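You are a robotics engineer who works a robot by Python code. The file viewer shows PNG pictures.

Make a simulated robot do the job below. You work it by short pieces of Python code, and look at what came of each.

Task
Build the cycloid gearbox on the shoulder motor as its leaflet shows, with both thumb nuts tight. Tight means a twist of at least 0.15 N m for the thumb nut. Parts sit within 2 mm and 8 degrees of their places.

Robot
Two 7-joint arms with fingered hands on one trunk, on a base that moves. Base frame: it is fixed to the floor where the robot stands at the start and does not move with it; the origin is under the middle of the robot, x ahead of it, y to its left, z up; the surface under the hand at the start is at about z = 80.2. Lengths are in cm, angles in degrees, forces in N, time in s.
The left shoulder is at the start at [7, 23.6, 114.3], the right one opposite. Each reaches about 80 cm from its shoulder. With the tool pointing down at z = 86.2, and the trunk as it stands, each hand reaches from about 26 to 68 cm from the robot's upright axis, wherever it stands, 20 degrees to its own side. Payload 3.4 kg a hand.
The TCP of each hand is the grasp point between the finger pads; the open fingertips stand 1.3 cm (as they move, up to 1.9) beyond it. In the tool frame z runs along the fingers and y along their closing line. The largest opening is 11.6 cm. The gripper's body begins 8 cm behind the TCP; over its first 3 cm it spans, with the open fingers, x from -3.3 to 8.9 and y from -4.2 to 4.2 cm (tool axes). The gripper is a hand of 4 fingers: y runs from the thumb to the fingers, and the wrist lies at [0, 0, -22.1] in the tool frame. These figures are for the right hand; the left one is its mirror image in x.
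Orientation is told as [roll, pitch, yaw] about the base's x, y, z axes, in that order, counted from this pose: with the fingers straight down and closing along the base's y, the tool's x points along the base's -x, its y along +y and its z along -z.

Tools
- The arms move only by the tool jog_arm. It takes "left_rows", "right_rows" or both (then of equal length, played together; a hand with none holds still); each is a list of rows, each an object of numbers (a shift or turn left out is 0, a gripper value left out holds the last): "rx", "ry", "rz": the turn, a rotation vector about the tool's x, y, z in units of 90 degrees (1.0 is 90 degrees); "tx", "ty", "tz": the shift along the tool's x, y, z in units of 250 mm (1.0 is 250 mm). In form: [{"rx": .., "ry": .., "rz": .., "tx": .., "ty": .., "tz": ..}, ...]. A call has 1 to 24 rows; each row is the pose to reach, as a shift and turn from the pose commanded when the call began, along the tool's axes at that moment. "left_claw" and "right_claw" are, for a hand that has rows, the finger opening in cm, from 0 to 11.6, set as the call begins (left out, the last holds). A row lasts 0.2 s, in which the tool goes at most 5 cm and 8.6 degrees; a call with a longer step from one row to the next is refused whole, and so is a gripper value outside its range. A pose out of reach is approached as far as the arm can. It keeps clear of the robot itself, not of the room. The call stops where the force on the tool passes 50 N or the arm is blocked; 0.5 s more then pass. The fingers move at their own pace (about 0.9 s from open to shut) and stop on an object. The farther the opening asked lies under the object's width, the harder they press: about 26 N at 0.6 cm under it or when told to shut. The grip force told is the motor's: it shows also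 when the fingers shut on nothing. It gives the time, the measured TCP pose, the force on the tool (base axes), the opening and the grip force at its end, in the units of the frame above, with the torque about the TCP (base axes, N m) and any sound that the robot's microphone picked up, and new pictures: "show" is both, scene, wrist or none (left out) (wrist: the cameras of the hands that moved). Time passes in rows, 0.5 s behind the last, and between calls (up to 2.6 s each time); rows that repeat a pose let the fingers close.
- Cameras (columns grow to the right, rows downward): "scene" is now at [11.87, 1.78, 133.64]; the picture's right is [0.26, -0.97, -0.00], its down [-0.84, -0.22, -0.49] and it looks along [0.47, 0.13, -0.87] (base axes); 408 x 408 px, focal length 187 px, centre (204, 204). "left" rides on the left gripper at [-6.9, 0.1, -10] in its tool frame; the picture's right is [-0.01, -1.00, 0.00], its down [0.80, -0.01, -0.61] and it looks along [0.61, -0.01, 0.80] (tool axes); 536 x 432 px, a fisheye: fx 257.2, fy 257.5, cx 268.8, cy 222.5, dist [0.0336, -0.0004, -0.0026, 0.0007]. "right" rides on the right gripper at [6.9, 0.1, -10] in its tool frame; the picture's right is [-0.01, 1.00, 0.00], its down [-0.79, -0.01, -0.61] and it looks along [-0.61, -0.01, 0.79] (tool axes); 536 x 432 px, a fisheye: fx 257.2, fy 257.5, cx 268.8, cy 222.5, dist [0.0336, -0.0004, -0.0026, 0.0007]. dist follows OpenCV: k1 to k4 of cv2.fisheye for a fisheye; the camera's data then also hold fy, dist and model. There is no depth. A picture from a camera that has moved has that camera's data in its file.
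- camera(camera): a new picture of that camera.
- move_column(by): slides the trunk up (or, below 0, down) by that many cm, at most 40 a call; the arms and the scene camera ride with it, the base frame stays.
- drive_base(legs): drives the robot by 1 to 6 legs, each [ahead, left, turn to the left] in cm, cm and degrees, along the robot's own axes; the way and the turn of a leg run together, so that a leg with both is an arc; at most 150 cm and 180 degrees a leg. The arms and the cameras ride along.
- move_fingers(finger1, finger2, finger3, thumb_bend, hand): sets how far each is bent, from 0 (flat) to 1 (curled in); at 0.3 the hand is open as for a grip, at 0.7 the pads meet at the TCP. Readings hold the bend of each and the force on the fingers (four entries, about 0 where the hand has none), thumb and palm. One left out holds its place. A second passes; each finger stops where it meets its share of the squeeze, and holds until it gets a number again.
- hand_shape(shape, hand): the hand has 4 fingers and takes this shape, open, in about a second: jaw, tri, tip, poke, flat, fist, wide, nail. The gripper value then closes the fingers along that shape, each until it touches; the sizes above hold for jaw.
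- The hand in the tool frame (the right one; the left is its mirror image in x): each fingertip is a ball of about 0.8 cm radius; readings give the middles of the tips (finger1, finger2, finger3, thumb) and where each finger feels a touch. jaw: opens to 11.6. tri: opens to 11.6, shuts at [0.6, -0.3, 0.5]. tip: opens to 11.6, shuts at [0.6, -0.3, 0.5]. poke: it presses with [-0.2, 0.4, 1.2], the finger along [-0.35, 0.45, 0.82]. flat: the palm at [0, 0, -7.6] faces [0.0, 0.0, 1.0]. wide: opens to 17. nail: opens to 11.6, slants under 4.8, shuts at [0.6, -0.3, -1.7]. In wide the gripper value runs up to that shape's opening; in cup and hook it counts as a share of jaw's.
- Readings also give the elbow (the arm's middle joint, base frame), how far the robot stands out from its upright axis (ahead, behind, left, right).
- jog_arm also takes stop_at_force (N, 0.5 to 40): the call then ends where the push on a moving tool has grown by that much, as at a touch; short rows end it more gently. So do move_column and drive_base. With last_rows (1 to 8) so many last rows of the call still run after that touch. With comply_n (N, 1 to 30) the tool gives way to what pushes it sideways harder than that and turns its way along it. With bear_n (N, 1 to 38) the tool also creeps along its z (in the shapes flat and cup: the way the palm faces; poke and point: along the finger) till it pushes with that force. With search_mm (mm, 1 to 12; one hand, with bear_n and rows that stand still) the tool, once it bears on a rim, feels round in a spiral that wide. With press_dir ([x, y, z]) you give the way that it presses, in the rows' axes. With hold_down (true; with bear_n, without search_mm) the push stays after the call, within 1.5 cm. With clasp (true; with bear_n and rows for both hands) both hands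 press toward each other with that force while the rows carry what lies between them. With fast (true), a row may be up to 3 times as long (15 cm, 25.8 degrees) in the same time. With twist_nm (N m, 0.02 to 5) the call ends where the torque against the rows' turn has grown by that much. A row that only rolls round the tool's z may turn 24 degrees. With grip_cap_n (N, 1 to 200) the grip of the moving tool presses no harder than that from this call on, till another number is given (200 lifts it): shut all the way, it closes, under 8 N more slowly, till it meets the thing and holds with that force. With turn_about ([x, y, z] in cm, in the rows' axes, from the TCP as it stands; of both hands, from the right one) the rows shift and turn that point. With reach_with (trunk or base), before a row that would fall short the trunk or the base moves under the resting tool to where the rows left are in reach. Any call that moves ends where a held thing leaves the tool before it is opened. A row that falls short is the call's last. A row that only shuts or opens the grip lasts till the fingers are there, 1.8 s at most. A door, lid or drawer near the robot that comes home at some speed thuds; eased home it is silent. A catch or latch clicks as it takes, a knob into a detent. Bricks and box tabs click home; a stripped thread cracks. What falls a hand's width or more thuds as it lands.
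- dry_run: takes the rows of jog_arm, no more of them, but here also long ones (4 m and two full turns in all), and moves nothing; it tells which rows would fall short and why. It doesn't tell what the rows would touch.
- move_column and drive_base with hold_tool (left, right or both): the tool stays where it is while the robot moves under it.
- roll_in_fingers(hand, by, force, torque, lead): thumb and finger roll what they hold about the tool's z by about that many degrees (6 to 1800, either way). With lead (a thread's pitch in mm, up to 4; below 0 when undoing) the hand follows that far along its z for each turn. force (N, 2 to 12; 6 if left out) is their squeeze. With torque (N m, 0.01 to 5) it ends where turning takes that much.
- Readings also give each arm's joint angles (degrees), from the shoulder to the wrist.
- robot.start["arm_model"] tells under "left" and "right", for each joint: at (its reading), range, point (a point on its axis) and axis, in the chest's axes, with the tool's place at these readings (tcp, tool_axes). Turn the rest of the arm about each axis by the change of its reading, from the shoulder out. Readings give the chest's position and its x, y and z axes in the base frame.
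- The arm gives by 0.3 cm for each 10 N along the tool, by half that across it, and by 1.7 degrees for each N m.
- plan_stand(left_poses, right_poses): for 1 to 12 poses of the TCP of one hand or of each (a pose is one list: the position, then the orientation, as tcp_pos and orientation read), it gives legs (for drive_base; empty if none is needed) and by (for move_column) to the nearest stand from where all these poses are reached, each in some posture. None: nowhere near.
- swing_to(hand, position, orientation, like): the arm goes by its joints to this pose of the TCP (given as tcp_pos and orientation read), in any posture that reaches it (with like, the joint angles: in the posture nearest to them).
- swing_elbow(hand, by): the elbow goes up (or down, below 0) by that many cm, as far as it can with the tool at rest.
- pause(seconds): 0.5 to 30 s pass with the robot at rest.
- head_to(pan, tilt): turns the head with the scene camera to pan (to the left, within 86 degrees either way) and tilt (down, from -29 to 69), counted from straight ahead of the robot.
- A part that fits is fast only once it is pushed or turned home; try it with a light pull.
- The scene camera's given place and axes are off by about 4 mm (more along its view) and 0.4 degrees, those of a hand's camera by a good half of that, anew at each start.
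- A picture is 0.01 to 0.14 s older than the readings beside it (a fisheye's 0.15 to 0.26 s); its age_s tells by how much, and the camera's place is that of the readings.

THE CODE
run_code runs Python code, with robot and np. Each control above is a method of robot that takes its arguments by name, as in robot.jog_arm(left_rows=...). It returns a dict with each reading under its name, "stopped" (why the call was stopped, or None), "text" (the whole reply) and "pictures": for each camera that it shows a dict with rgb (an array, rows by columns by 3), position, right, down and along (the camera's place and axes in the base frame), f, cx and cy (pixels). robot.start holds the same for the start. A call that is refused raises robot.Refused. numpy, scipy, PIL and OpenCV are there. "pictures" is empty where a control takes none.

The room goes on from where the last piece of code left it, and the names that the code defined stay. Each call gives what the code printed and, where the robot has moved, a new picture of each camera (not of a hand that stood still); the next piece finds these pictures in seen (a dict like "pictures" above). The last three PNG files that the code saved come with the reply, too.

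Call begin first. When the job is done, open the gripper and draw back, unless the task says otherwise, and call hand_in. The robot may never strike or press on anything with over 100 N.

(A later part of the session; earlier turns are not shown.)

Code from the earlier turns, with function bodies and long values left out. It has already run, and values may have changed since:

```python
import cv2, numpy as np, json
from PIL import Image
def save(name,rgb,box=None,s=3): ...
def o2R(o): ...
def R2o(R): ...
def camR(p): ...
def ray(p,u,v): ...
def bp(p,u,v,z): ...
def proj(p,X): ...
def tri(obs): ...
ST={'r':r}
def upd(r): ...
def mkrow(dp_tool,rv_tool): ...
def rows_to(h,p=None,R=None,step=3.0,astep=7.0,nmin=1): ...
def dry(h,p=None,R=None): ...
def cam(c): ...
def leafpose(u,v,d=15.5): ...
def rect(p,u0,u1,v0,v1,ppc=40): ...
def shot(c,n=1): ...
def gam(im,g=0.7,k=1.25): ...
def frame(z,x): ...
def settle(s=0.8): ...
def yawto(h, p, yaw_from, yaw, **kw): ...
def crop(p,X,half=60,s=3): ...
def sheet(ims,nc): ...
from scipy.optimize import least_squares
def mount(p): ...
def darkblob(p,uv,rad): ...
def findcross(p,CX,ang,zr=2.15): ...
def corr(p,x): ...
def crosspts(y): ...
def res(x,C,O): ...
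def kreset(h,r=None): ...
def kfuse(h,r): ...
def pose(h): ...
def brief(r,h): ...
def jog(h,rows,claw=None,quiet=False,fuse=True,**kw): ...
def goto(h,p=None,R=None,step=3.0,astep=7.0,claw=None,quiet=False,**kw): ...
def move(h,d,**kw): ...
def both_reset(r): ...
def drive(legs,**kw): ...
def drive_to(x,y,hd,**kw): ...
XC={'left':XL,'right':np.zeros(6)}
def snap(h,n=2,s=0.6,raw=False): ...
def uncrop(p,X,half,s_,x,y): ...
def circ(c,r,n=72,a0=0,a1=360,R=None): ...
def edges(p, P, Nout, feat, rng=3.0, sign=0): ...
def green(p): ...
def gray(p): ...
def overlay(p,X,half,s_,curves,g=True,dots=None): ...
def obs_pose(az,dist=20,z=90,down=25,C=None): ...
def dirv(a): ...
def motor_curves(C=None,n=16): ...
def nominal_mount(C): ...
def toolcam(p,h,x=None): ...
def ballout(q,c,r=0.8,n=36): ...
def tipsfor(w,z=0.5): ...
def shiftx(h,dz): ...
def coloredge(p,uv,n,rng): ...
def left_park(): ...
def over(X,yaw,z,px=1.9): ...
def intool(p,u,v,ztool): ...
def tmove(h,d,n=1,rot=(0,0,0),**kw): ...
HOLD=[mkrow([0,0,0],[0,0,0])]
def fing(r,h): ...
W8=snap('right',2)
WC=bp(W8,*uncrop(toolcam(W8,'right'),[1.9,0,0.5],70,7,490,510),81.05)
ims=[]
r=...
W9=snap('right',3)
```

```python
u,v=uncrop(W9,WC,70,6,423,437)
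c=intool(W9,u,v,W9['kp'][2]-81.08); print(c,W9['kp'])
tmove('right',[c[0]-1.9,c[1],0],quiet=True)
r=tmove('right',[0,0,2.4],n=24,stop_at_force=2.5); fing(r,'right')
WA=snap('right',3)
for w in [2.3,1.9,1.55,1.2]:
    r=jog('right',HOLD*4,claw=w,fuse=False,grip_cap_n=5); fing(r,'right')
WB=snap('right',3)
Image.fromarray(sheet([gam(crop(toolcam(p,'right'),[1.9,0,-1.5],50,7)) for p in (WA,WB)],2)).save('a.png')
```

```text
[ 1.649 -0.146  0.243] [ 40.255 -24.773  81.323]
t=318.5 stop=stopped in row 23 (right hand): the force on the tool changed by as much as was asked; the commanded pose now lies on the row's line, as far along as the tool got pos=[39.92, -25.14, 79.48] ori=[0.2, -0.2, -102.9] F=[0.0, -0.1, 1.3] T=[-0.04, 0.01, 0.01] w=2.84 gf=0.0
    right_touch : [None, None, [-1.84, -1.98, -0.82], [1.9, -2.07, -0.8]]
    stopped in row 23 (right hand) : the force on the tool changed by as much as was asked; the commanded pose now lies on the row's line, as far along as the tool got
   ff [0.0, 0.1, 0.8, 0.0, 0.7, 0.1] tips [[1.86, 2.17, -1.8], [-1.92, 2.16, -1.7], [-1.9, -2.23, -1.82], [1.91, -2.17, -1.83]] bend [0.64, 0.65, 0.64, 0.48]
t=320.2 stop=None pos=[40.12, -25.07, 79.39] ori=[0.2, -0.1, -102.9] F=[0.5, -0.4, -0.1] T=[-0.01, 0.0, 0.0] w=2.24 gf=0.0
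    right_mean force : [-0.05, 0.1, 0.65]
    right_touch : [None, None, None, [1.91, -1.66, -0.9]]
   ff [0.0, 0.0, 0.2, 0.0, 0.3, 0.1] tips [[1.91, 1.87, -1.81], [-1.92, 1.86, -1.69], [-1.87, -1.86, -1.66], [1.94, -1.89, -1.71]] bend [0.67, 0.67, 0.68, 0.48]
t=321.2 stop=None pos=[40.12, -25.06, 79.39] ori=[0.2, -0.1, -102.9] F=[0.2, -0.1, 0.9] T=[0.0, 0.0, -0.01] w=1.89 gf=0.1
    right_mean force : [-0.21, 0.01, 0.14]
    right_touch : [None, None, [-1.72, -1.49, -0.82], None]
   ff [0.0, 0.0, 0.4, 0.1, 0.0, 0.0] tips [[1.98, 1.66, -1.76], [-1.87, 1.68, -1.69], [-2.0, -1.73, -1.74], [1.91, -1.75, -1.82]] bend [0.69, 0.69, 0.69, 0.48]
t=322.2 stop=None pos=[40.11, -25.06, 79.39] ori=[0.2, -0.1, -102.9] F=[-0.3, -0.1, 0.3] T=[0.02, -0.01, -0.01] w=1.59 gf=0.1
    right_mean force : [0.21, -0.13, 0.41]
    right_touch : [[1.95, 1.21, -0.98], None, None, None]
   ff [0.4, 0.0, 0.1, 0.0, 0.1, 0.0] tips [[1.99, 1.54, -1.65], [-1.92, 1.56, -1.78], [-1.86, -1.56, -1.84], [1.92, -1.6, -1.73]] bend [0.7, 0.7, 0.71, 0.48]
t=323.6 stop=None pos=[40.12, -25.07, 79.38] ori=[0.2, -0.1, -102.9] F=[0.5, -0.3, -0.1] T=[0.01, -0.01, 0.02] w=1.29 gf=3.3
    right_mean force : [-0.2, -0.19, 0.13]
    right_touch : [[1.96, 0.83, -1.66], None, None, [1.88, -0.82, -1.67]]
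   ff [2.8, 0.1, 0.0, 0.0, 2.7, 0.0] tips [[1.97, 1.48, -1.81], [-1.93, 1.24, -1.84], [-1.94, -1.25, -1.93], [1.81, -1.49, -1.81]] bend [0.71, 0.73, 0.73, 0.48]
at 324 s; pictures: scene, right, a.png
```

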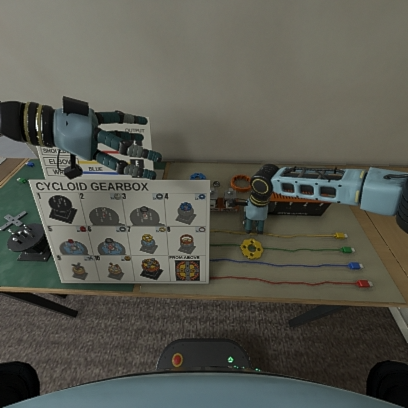

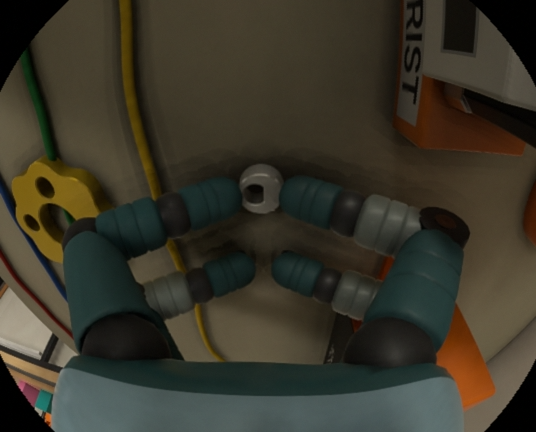

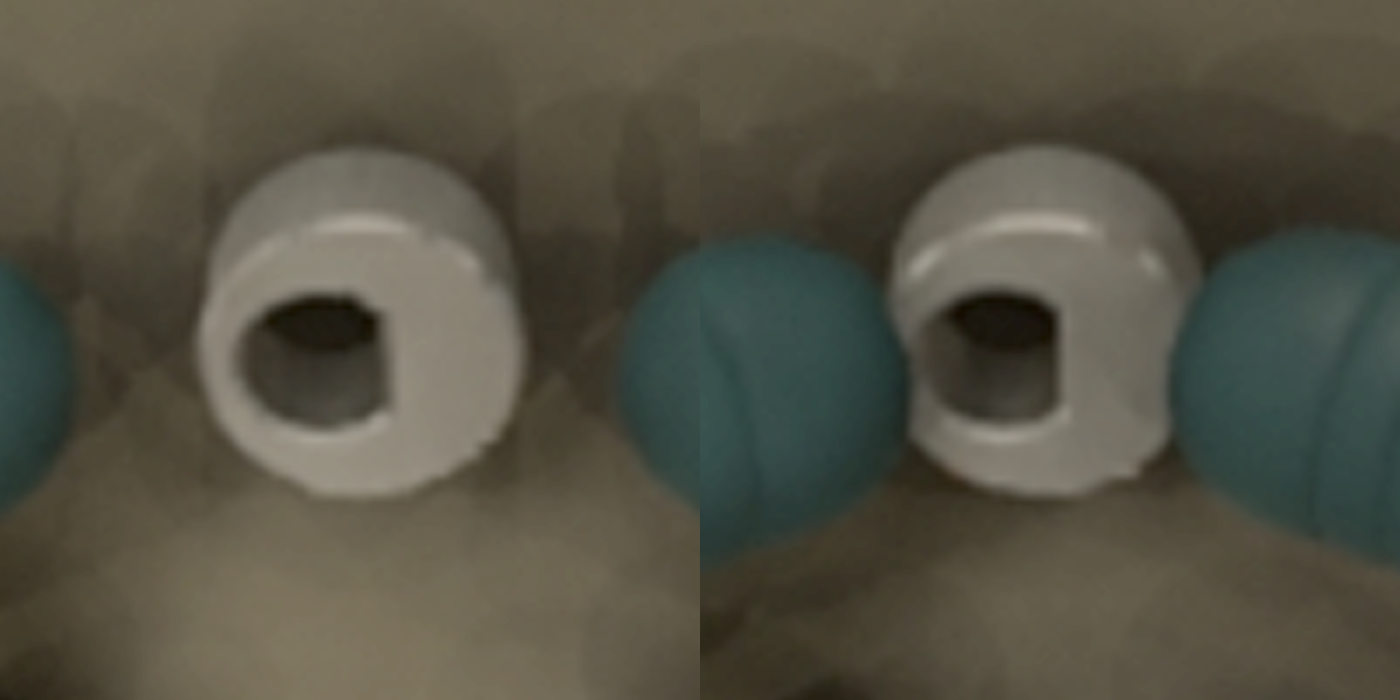

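```python
r=tmove('right',[0,0,-2],n=5); fing(r,'right')
WC1=snap('right',3)
r=tmove('right',[0,0,-12],n=6); fing(r,'right')
WC2=snap('right',3)
Image.fromarray(sheet([gam(crop(toolcam(p,'right'),[1.9,0,-1.5],50,7)) for p in (WC1,WC2)],2)).save('a.png')
```

```text
t=325.7 stop=None pos=[39.97, -25.16, 81.44] ori=[0.2, -0.1, -102.9] F=[0.0, -0.2, -0.1] T=[0.0, 0.0, 0.02] w=1.21 gf=2.2
    right_touch : [[1.93, 0.78, -1.61], None, None, [1.91, -0.76, -1.57]]
   ff [2.6, 0.1, 0.1, 0.0, 2.5, 0.0] tips [[1.88, 1.46, -1.67], [-1.98, 1.24, -1.87], [-1.92, -1.17, -1.87], [1.95, -1.44, -1.79]] bend [0.71, 0.73, 0.73, 0.48]
t=328.2 stop=stopped in row 6 (right hand): the held thing left the tool; the commanded pose is now the measured one pos=[40.15, -25.0, 92.47] ori=[0.4, 0.0, -102.9] F=[-0.5, 0.3, 0.1] T=[-0.02, 0.01, 0.01] w=1.2 gf=0.0
    heard : thud
    stopped in row 6 (right hand) : the held thing left the tool; the commanded pose is now the measured one
   ff [0.0, 0.0, 0.0, 0.0, 0.0, 0.0] tips [[1.91, 1.4, -1.81], [-1.96, 1.43, -1.82], [-1.93, -1.38, -1.8], [1.94, -1.44, -1.72]] bend [0.72, 0.71, 0.72, 0.48]
at 329 s; pictures: scene, right, a.png
```

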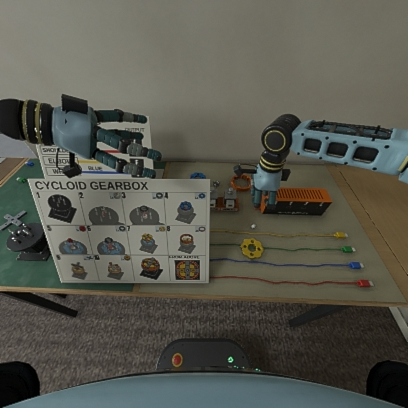

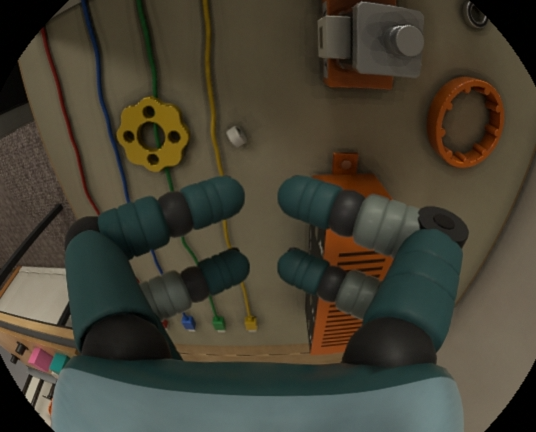

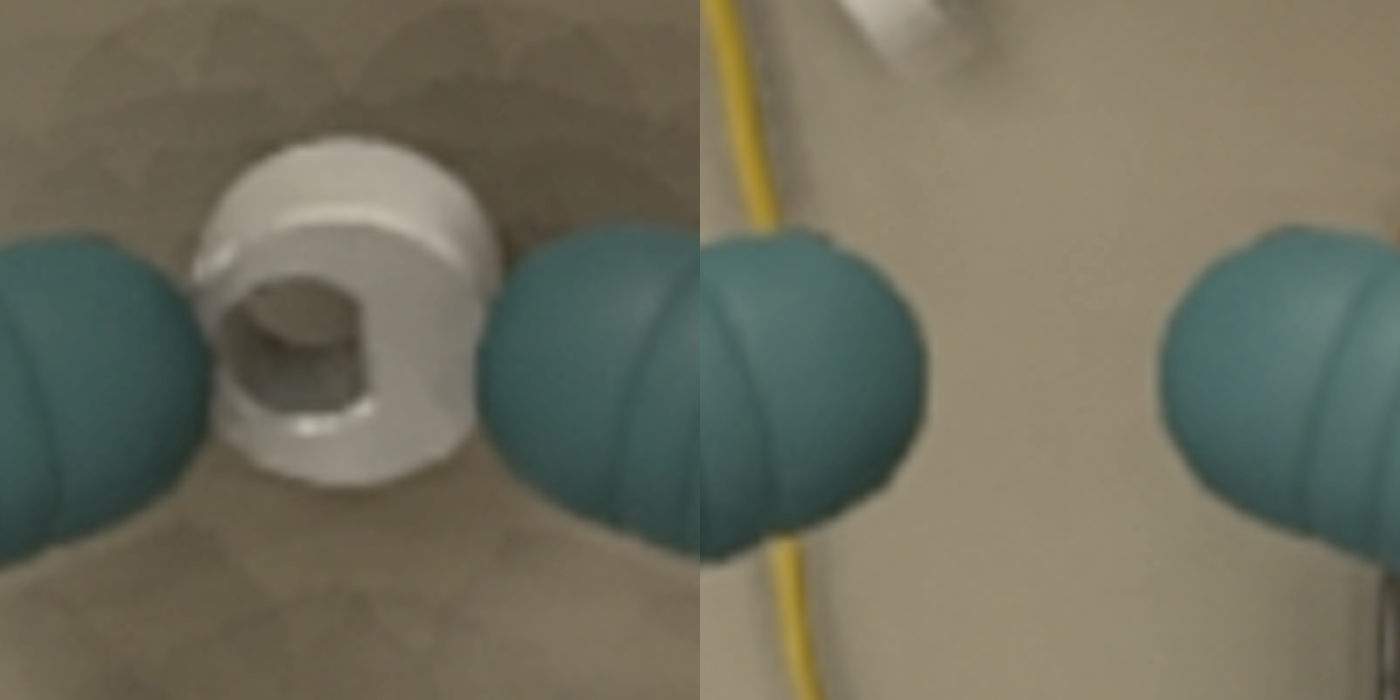

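```python
p0=seen['right']; c0=bp(corr(p0,XC['right']),236,136,81.05)
V0=snap('right',2,s=1.5); print(c0)
r=jog('right',HOLD*3,claw=4.5,quiet=True)
WC=c0.copy()
Image.fromarray(sheet([gam(crop(V0,WC,30,10)),gam(crop(corr(p0,XC['right']),WC,30,10))],2)).save('a.png')
```

```text
[ 37.821 -24.47   81.05 ]
at 334 s; pictures: scene, right, a.png
```

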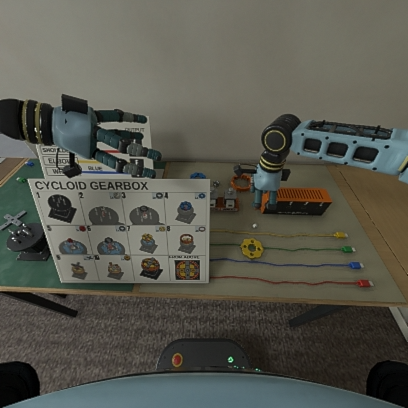

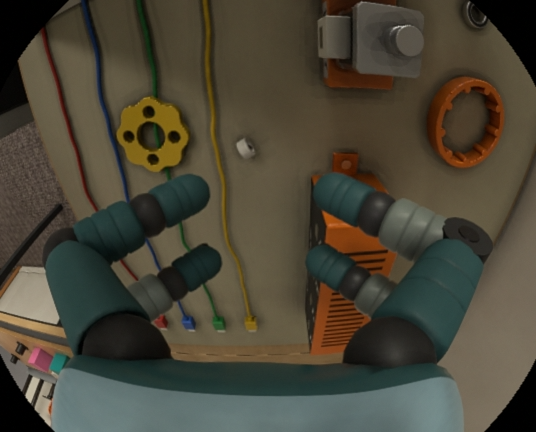

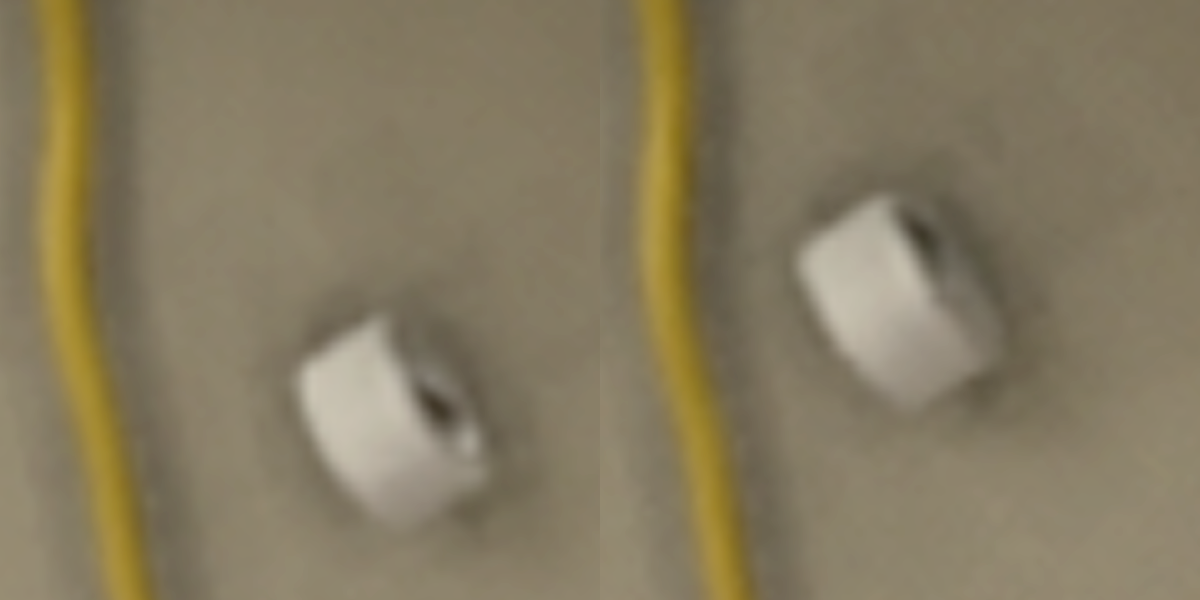

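```python
V1=snap('right',1,s=3); 
def blob_bright(p,X,half=25):
    u,v=proj(p,X); g=gray(p); U,V=np.meshgrid(np.arange(536),np.arange(432)); m=(np.hypot(U-u,V-v)<half)
    b=p['rgb'][...,2].astype(float); bg=np.median(b[m]); w=np.clip(b-bg-12,0,10)*m
    return (w*U).sum()/w.sum(),(w*V).sum()/w.sum()
WC=bp(V1,*blob_bright(V1,WC),81.05); print(WC)
yawto('right',over(WC,20,93,-4),-103,20)
goto('right',over(WC,20,83,-3),quiet=True)
F1=snap('right',4); print(bp(F1,*blob_bright(F1,WC),81.05))
goto('right',over(WC,20,93,-3),quiet=True)
yawto('right',over(WC,-160,93,-6),20,-160)
goto('right',over(WC,-160,89.5,-6),quiet=True)
F2=snap('right',4)
Image.fromarray(sheet([gam(crop(F1,WC,28,12)),gam(crop(F2,WC,28,12))],2)).save('a.png')
```

```text
[ 38.13 -25.71  81.05]
[ 38.614 -25.293  81.05 ]
at 352 s; pictures: scene, right, a.png
```

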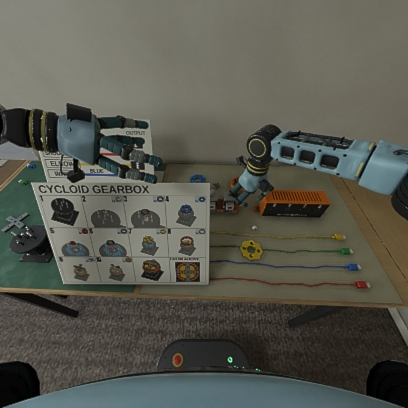

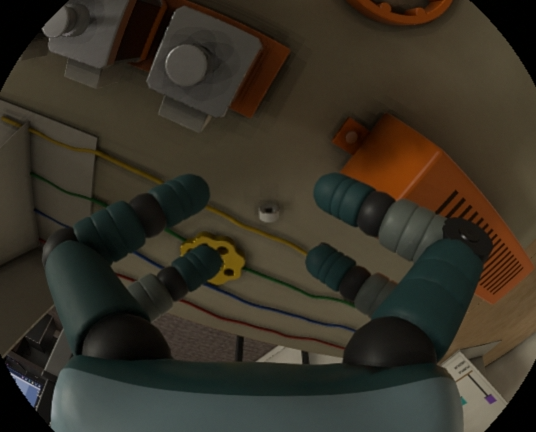

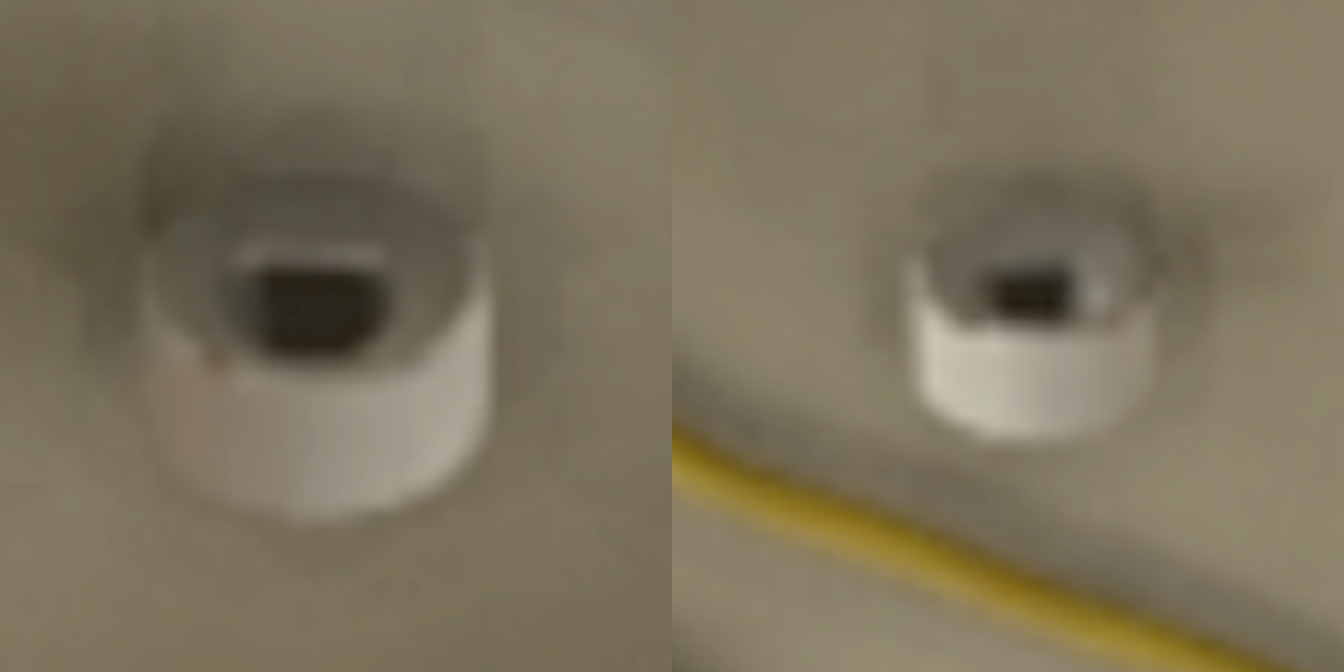

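```python
X,e=tri([(F1,*uncrop(F1,WC,28,12,318,347)),(F2,*uncrop(F2,WC,28,12,360,305))]); print(X,e)
WC=np.array([X[0],X[1],81.05])
goto('right',over(WC,-160,93,-6),quiet=True)
goto('right',over(WC,-70,92),[0,0,-70],claw=2.8,quiet=True)
goto('right',over(WC,-70,82.2),step=1.5,stop_at_force=4)
G1=snap('right',3)
Ry90=lambda a: frame(dirv(a),[0,0,1])
Image.fromarray(overlay(G1,WC,50,8,[circ(WC+dirv(20)*s_*0.425,0.85,24,R=Ry90(20)) for s_ in(-1,1)])).save('a.png')
```

```text
[ 38.345 -25.774  80.919] [array([-0.7, -0. ]), array([-0.5, -0. ])]
t=360.0 stop=None pos=[38.94, -27.73, 82.06] ori=[0.1, 0.0, -69.9] F=[0.7, 0.6, 0.1] T=[0.01, -0.03, -0.02] w=2.92 gf=0.1
at 361 s; pictures: scene, right, a.png
```

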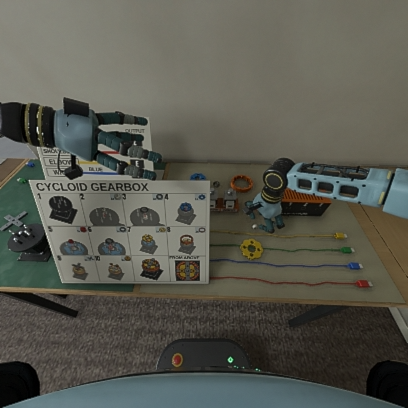

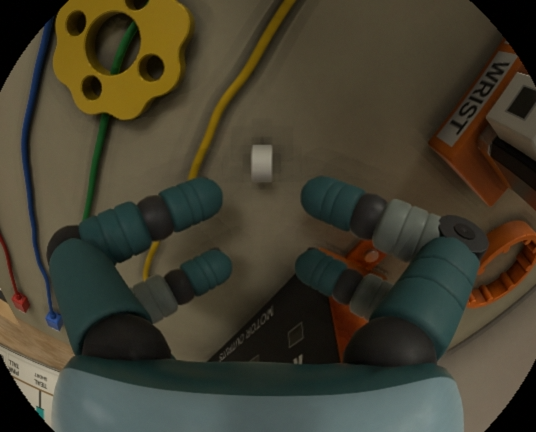

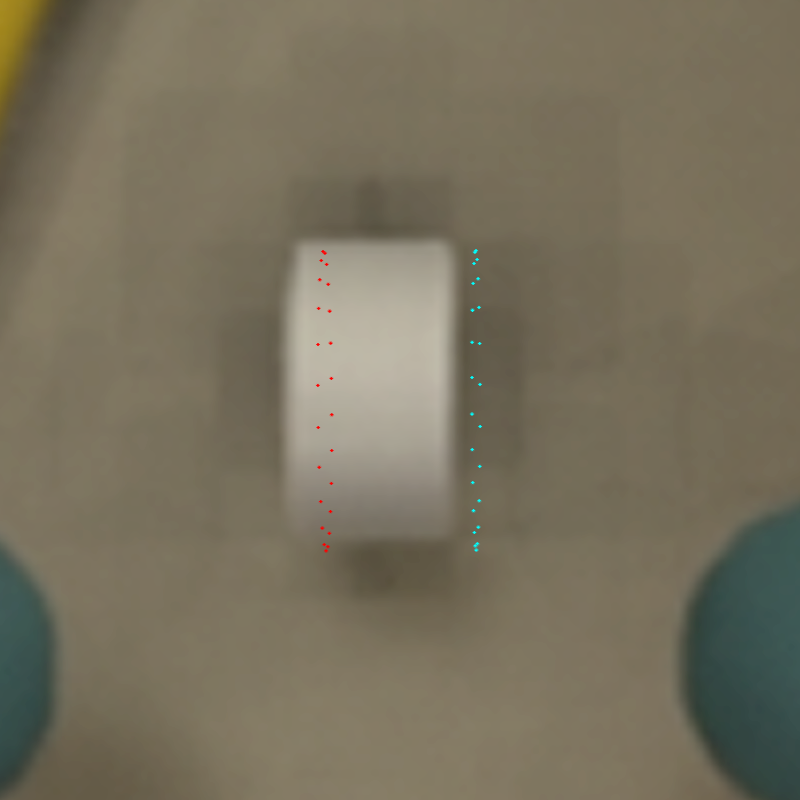

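```python
u,v=uncrop(G1,WC,50,8,370,391)
c=intool(G1,u,v,G1['kp'][2]-81.07); print(c,G1['kp'])
tmove('right',[c[0]-1.9,c[1],0],quiet=True)
r=tmove('right',[0,0,1.5],n=6,stop_at_force=2.5,quiet=True)
r=tmove('right',[0,0,1.8],n=18,stop_at_force=2); fing(r,'right')
tmove('right',[0,0,-0.1],quiet=True)
r=jog('right',HOLD*8,claw=0,fuse=False,grip_cap_n=3); fing(r,'right')
ps=[snap('right',1)]
r=tmove('right',[0,0,-0.6],n=2); fing(r,'right')
for i in range(3):
    ps.append(snap('right',1,s=3)); fing(ST['r'],'right'); print(ST['r'].get('right_touch'))
Image.fromarray(sheet([gam(crop(toolcam(p,'right'),[1.9,0,-1.5],40,6)) for p in ps],2)).save('a.png')
```

```text
[ 1.94  -0.067  1.065] [ 38.97  -27.638  82.135]
t=366.2 stop=stopped in row 16 (right hand): the force on the tool changed by as much as was asked; the commanded pose now lies on the row's line, as far along as the tool got pos=[38.8, -27.73, 79.41] ori=[0.1, 0.0, -69.9] F=[0.4, 0.6, 1.1] T=[-0.01, 0.04, -0.02] w=2.8 gf=0.0
    right_touch : [[1.81, 2.09, -0.8], None, [-1.86, -2.11, -0.8], [1.82, -1.96, -0.8]]
    stopped in row 16 (right hand) : the force on the tool changed by as much as was asked; the commanded pose now lies on the row's line, as far along as the tool got
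   ff [0.4, 0.1, 0.5, 0.1, 0.8, 0.0] tips [[1.94, 2.21, -1.72], [-1.92, 2.22, -1.76], [-1.89, -2.19, -1.67], [1.93, -2.27, -1.68]] bend [0.64, 0.64, 0.64, 0.48]
t=369.1 stop=None pos=[38.88, -27.55, 79.38] ori=[0.1, 0.0, -69.9] F=[-0.5, -0.2, 1.1] T=[0.03, 0.02, 0.01] w=0.01 gf=2.9
    right_mean force : [0.02, 0.07, 0.64]
    right_touch : [[1.8, 0.57, -1.54], None, None, [1.83, -0.28, -1.54]]
   ff [4.3, 0.0, 0.0, 0.1, 4.1, 0.0] tips [[1.94, 1.02, -1.74], [-1.85, 0.68, -1.78], [-1.89, -0.72, -1.81], [1.9, -0.79, -1.63]] bend [0.73, 0.76, 0.76, 0.52]
t=370.5 stop=None pos=[38.82, -27.68, 79.95] ori=[0.2, 0.0, -69.9] F=[-0.6, 0.1, -0.6] T=[0.0, -0.02, -0.01] w=0.0 gf=3.0
    right_touch : [[1.83, 0.6, -1.58], None, None, [1.79, -0.33, -1.57]]
   ff [4.0, 0.0, 0.0, 0.0, 3.8, 0.0] tips [[1.84, 0.95, -1.65], [-1.85, 0.68, -1.78], [-1.89, -0.72, -1.81], [1.9, -0.79, -1.63]] bend [0.73, 0.76, 0.76, 0.52]
   ff [4.0, 0.0, 0.0, 0.0, 3.9, 0.0] tips [[1.84, 0.95, -1.65], [-1.85, 0.68, -1.78], [-1.89, -0.72, -1.81], [1.9, -0.79, -1.63]] bend [0.73, 0.76, 0.76, 0.52]
[[1.76, 0.55, -1.5], None, None, [1.89, -0.3, -1.46]]
   ff [3.9, 0.0, 0.0, 0.0, 3.9, 0.1] tips [[1.84, 0.95, -1.65], [-1.85, 0.68, -1.78], [-1.89, -0.72, -1.81], [1.9, -0.79, -1.63]] bend [0.73, 0.76, 0.76, 0.52]
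[[1.78, 0.61, -1.48], None, None, [1.82, -0.31, -1.53]]
   ff [4.1, 0.1, 0.1, 0.0, 4.1, 0.0] tips [[1.84, 0.95, -1.65], [-1.85, 0.68, -1.78], [-1.89, -0.72, -1.81], [1.9, -0.79, -1.63]] bend [0.74, 0.76, 0.76, 0.52]
[[1.83, 0.42, -1.48], None, None, [1.79, -0.43, -1.48]]
at 380 s; pictures: scene, right, a.png
```

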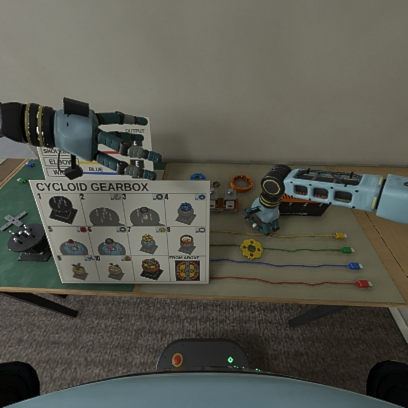

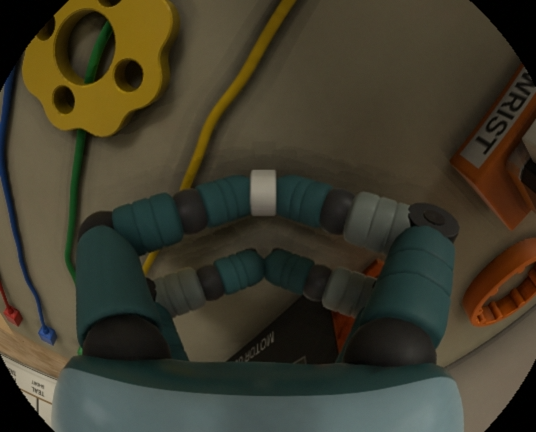

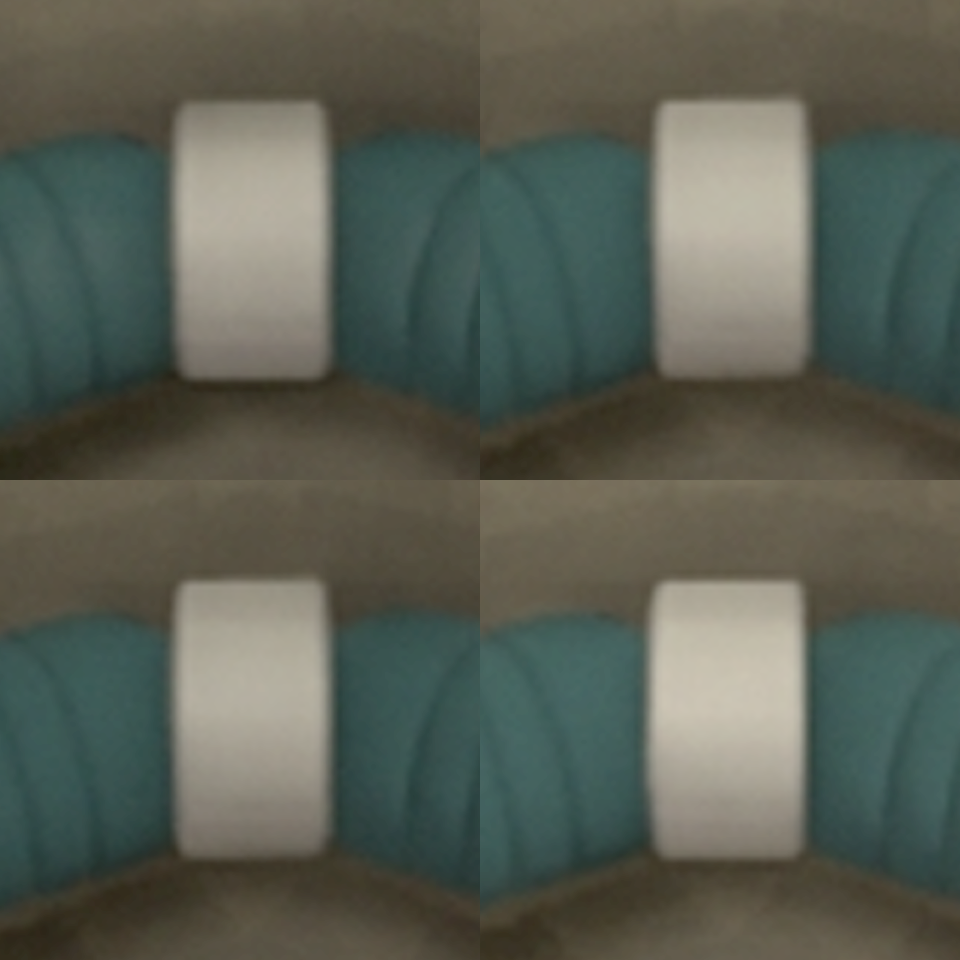

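```python
def held(h='right'):
    f=ST['r'][h+'_finger forces']; print('   held?',f,ST['r'][h+'_grip_width']); return max(f)>0.4
move('right',[0,0,5],step=1,quiet=True); held()
move('right',[0,0,10],step=2,quiet=True); held()
goto('right',[44,-24,111],step=2.5,quiet=True); held()
drive_to(-4,58,-8); held()
print(pose('right')[0],pose('left')[0])
STG=np.array([41.,59.,80.2])
goto('right',over(STG,-70,108),[0,0,-70],step=2.5,quiet=True); held()
goto('right',over(STG,-70,82),step=2.5); held()
print(ST['r']['right_joint angles'],ST['r']['right_elbow'])
```

```text
held? [3.9, 0.0, 0.0, 0.1, 4.2, 0.0] 0.0
   held? [4.1, 0.1, 0.0, 0.1, 4.2, 0.0] 0.0
   held? [4.2, 0.0, 0.0, 0.0, 4.1, 0.1] 0.0
base [-4.59, 56.43, -7.4] None
   held? [4.6, 0.1, 0.1, 0.0, 4.0, 0.0] 0.0
[ 47.84  34.34 111.22] [ 41.31  61.85 116.12]
   held? [4.6, 0.0, 0.1, 0.1, 4.1, 0.0] 0.0
t=393.4 stop=None pos=[41.42, 57.25, 82.08] ori=[0.0, -0.1, -69.8] F=[-0.7, 0.3, 0.1] T=[-0.01, 0.04, 0.03] w=0.03 gf=2.6
    right_touch : [[1.79, 0.6, -1.67], None, None, [1.85, -0.28, -1.73]]
   held? [4.4, 0.0, 0.1, 0.0, 4.5, 0.1] 0.03
[89.3, -1.5, -110.4, 72.7, 95.4, -70.3, 45.8] [26.72, 32.23, 114.38]
at 393 s; pictures: scene, right, left
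```

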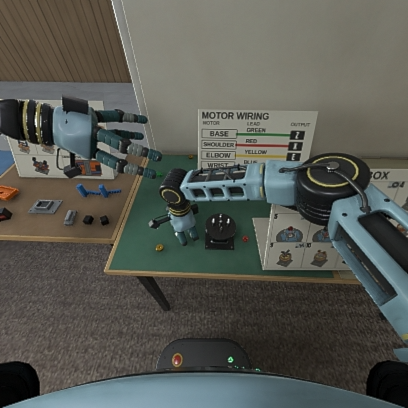

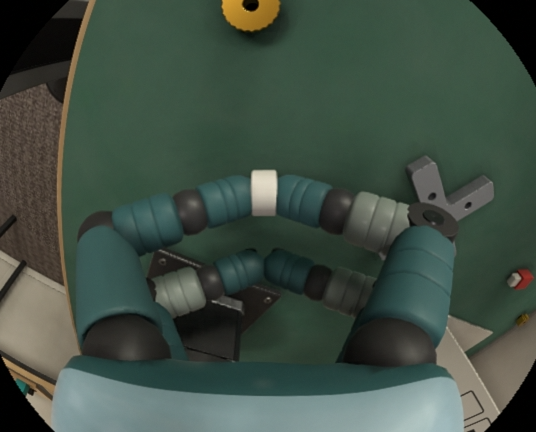

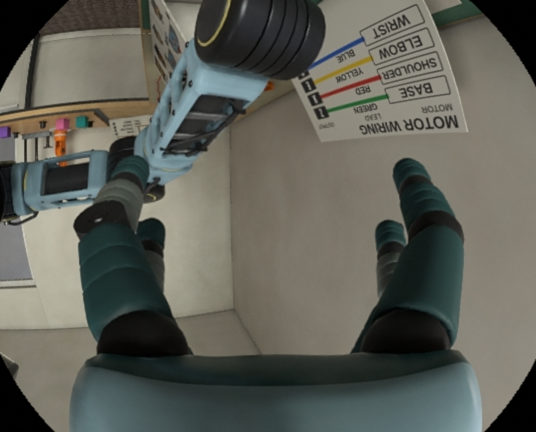

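```python
brief(ST['r'],'left'); print(ST['r']['left_finger forces'])
r=dry('left',[44,76,117])
goto('left',[44,76,117]); print(ST['r']['left_joint angles'])
r=tmove('right',[0,0,1.5],n=4,quiet=True)
r=tmove('right',[0,0,1.6],n=16,stop_at_force=1.5); fing(r,'right')
for w in [0.5,0.9,1.4,2.6]:
    r=jog('right',HOLD*3,claw=w,fuse=False,quiet=True); held()
G2=snap('right',2)
```

```text
t=393.4 stop=None pos=[41.32, 61.81, 116.13] ori=[0.1, 64.9, 103.5] F=[-0.3, -1.4, 0.4] T=[-0.01, 0.04, 0.0] w=11.57 gf=0.1
    short : False
[0.1, 0.1, 0.1, 0.0, 0.0, 0.1]
every row is in reach
left fingertips at the last pose, as now bent (base frame): [[37.4, 74.8, 115.2], [37.8, 73.2, 118.6], [50.7, 76.3, 118.6], [50.3, 77.9, 115.2]]
t=395.0 stop=None pos=[43.85, 75.92, 116.98] ori=[0.1, 64.9, 103.5] F=[0.2, -0.9, -1.0] T=[-0.02, 0.04, -0.01] w=11.57 gf=0.2
[97.8, 89.2, -78.3, 107.7, 145.6, -65.0, -142.8]
t=399.3 stop=stopped in row 13 (right hand): the force on the tool changed by as much as was asked; the commanded pose now lies on the row's line, as far along as the tool got pos=[41.72, 57.28, 79.55] ori=[0.1, 0.0, -69.8] F=[0.5, 0.0, 0.2] T=[0.0, 0.0, -0.05] w=0.05 gf=3.0
    right_touch : [[1.74, 0.61, -1.75], None, None, [1.81, -0.33, -1.65]]
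    stopped in row 13 (right hand) : the force on the tool changed by as much as was asked; the commanded pose now lies on the row's line, as far along as the tool got
   ff [4.8, 0.1, 0.0, 0.1, 4.8, 0.0] tips [[1.9, 1.01, -1.67], [-1.85, 0.68, -1.78], [-1.89, -0.72, -1.81], [1.9, -0.79, -1.63]] bend [0.74, 0.76, 0.76, 0.52]
   held? [0.3, 0.0, 0.0, 0.0, 0.3, 0.0] 0.43
   held? [0.0, 0.1, 0.0, 0.1, 0.0, 0.0] 0.79
   held? [0.1, 0.0, 0.1, 0.1, 0.0, 0.0] 1.32
   held? [0.1, 0.1, 0.0, 0.1, 0.0, 0.1] 2.51
at 404 s; pictures: scene, right, left
```

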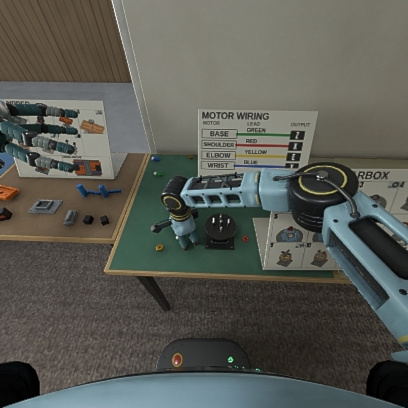

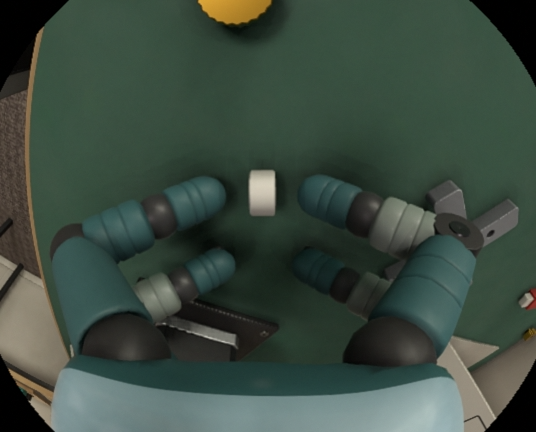

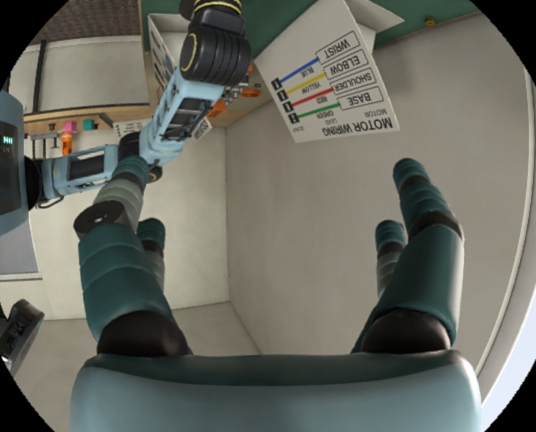

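```python
tmove('right',[0,0,-0.6],quiet=True)
r=jog('right',HOLD*3,claw=3.4,fuse=False,quiet=True); fing(r,'right')
tmove('right',[0,1.0,0],n=3,quiet=True)
r=tmove('right',[0,1.35,0],n=14,stop_at_force=3); fing(r,'right')
r=tmove('right',[0,-1.1,-1.5],n=3,quiet=True)
G3=snap('right',3)
Image.fromarray(gam(crop(toolcam(G3,'right'),[1.9,0,0.5],60,7))).save('a.png')
```

```text
ff [0.0, 0.1, 0.0, 0.1, 0.1, 0.1] tips [[1.81, 2.51, -1.73], [-1.91, 2.52, -1.68], [-1.86, -2.49, -1.69], [1.84, -2.51, -1.69]] bend [0.61, 0.62, 0.62, 0.48]
t=410.1 stop=None pos=[43.9, 58.12, 80.21] ori=[0.1, 0.0, -69.8] F=[0.5, -0.2, -0.6] T=[-0.02, 0.01, -0.03] w=3.49 gf=0.0
   ff [0.1, 0.1, 0.0, 0.0, 0.1, 0.0] tips [[1.81, 2.51, -1.73], [-1.91, 2.52, -1.68], [-1.86, -2.49, -1.69], [1.84, -2.51, -1.69]] bend [0.61, 0.62, 0.62, 0.48]
at 412 s; pictures: scene, right, a.png
```

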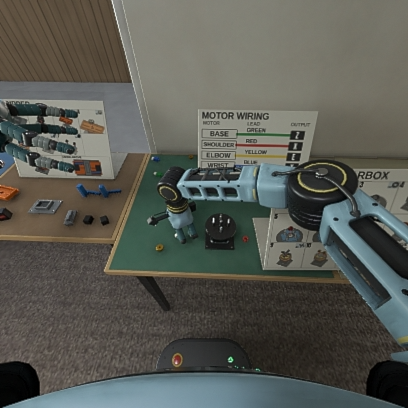

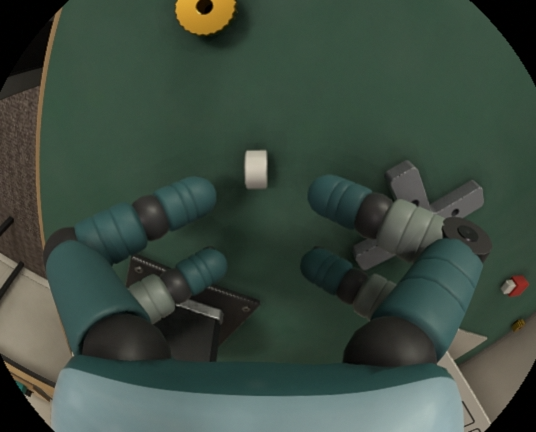

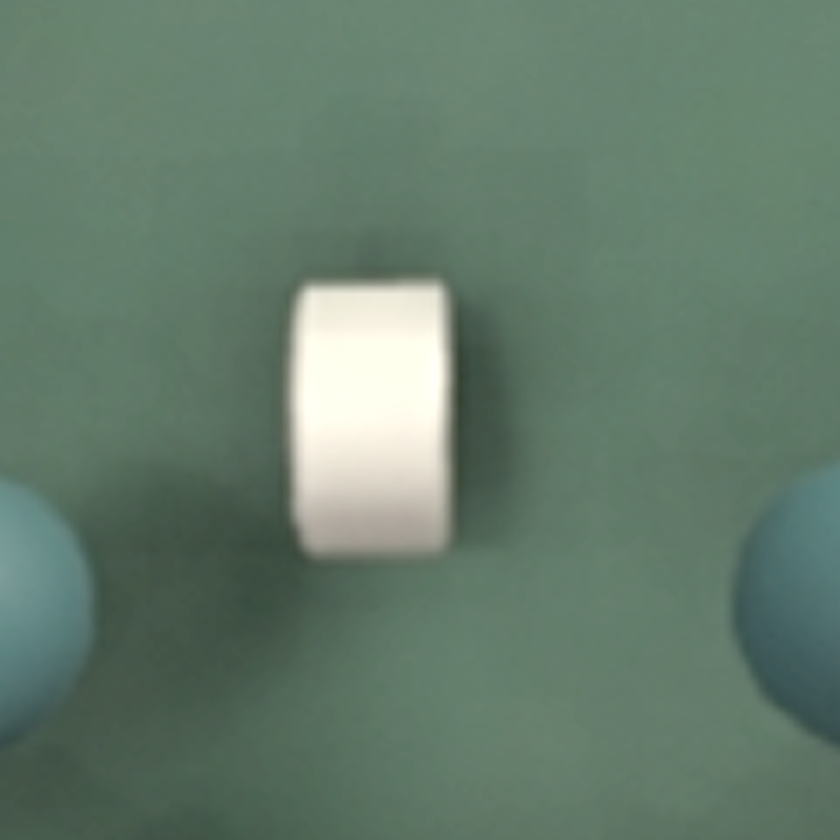

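```python
q=toolcam(G3,'right'); c=bp(q,*uncrop(q,[1.9,0,0.5],60,7,372,418),G3['kp'][2]-81.1); print(c,G3['kp'])
tmove('right',[c[0]-1.9,c[1]-0.43+1.72-0.25,1.5],n=3,quiet=True)
rows=[mkrow([0,y_,-z_],[0,0,0]) for y_,z_ in [(0.15,0.02),(0.3,0.1),(0.45,0.2),(0.6,0.29),(0.75,0.36),(0.9,0.42),(1.05,0.46),(1.2,0.48),(1.4,0.5),(1.6,0.5)]]
r=jog('right',rows); fing(r,'right')
r=tmove('right',[0,-0.8,-1.2],n=3,quiet=True)
G3=snap('right',3)
Image.fromarray(gam(crop(toolcam(G3,'right'),[1.9,0,0.5],60,7))).save('a.png')
```

```text
[ 1.901 -0.301  0.534] [42.857 57.806 81.634]
t=415.2 stop=None pos=[44.98, 58.62, 80.62] ori=[0.1, 0.0, -69.8] F=[1.0, 1.4, -1.1] T=[0.01, 0.01, -0.02] w=3.49 gf=0.1
   ff [0.1, 0.0, 0.1, 0.0, 0.1, 0.0] tips [[1.81, 2.51, -1.73], [-1.91, 2.52, -1.68], [-1.86, -2.49, -1.69], [1.84, -2.51, -1.69]] bend [0.61, 0.62, 0.62, 0.48]
at 417 s; pictures: scene, right, a.png
```

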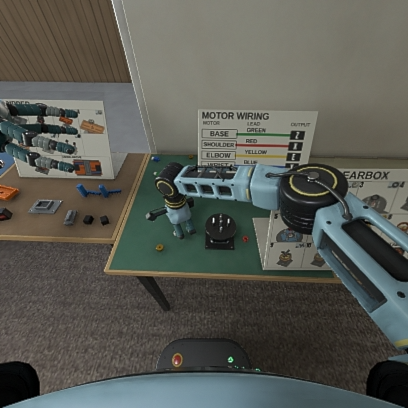

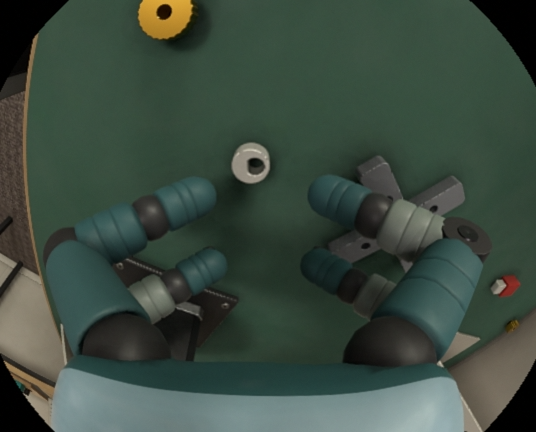

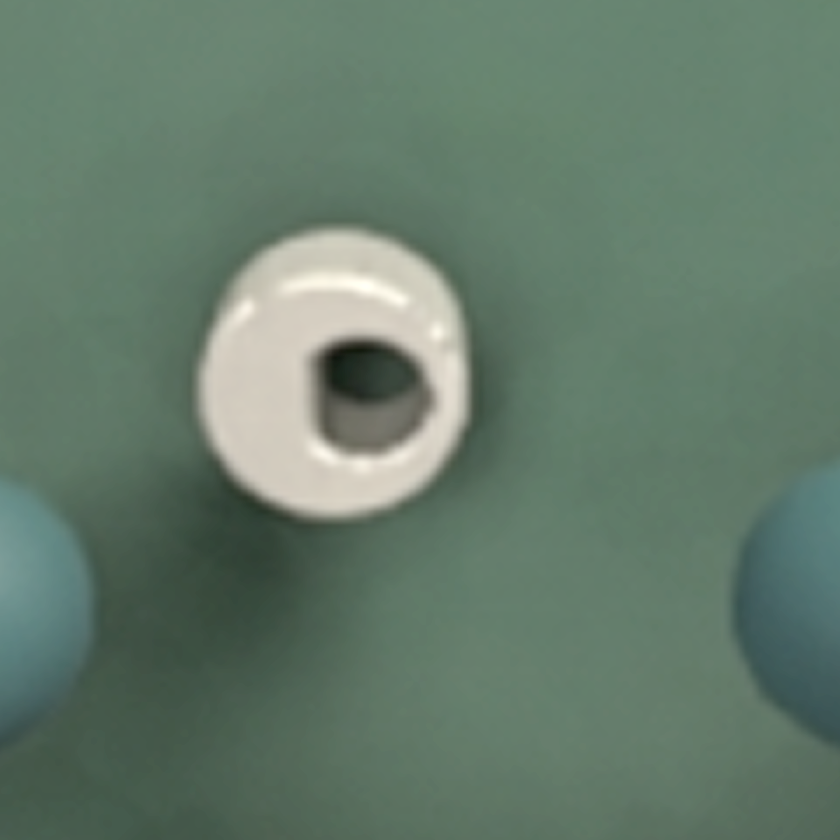

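```python
def raygrid(q,u0,v0,half,ss=3):
    U,V=np.meshgrid(np.arange(u0-half,u0+half+1),np.arange(v0-half,v0+half+1))
    o=(np.arange(ss)+0.5)/ss-0.5
    U=(U[:,None,:,None]+o[None,None,None,:]+0*o[None,:,None,None]).reshape((2*half+1)*ss,-1); V=(V[:,None,:,None]+o[None,:,None,None]+0*o[None,None,None,:]).reshape((2*half+1)*ss,-1)
    x=(U-q['cx'])/q['f']; y=(V-q['cy'])/q['fy']; td=np.hypot(x,y)+1e-9; k=q['dist']; t=td.copy()
    for _ in range(8): t=td/(1+k[0]*t**2+k[1]*t**4+k[2]*t**6+k[3]*t**8)
    return np.stack([np.sin(t)*x/td,np.sin(t)*y/td,np.cos(t)],-1)@camR(q).T
def topview(q,c,half=1.5,ppc=100,R=None):
    # rectified view of the plane through c; picture up = +x of the frame R (default identity), left = +y for base frame
    R=np.eye(3) if R is None else R
    a=np.arange(-half,half,1/ppc)+0.5/ppc; A,B=np.meshgrid(a,a)
    X=np.array(c)+(-B)[...,None]*R[:,0]+(-A)[...,None]*R[:,1]
    m=proj(q,X).astype(np.float32); return cv2.remap(q['rgb'],m[...,0],m[...,1],cv2.INTER_CUBIC)
RT=np.diag([1.,-1,-1])  # tool frame seen from the camera: up = +x, right = +y
def fit_circle(q,c,r,arcs,free='xy',rng=(4,2,1.2),thr=3,n=90,R=None):
    y=np.array(list(c)+[r],float); idx=[{'x':0,'y':1,'z':2,'r':3}[k] for k in free]
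    a=np.linspace(0,360,n,endpoint=False); sel=np.zeros(n,bool)
    for a0,a1 in arcs: sel|=((a-a0)%360<=(a1-a0))
    for g in rng:
        uv=proj(q,circ(y[:3],y[3],n,R=R)); T=np.roll(uv,-1,0)-np.roll(uv,1,0); nn=np.stack([T[:,1],-T[:,0]],1); nn/=np.linalg.norm(nn,axis=1)[:,None]
        e,st=coloredge(q,uv,nn,g); ok=sel&(st>thr)
        def f(z):
            w=y.copy(); w[idx]=z; return ((proj(q,circ(w[:3],w[3],n,R=R))-e)*nn).sum(1)[ok]
        s=least_squares(f,y[idx],loss='soft_l1',f_scale=0.25); y[idx]=s.x
    return y,np.median(np.abs(s.fun)),ok.sum()
TZ=80.22
q=toolcam(G3,'right'); zt=G3['kp'][2]-(TZ+0.85)
c=bp(q,*uncrop(q,[1.9,0,0.5],60,7,333,398),zt); print(c)
y,e,n=fit_circle(q,c,0.85,[(80,280)],'xyr'); print(y,e,n)
y2,e,n=fit_circle(q,y[:3]+[0,0,0.85],y[3],[(-70,70)],'yz'); print(y2,e,n)
WC=G3['kp']+G3['kR']@y[:3]; print(WC)
Image.fromarray(np.hstack([topview(q,y[:3],1.5,200,RT),overlay(q,y[:3],30,10,[circ(y[:3],y[3],36),circ(y2[:3],y[3],36)],g=False)])).save('a.png')
```

```text
[ 1.935 -0.559  0.769]
[ 1.938 -0.566  0.769  0.85 ] 0.17523695732515376 51
[ 1.938 -0.557  1.552  0.85 ] 0.0979070018465738 35
[43.106 59.975 81.068]
at 417 s; pictures: a.png
```

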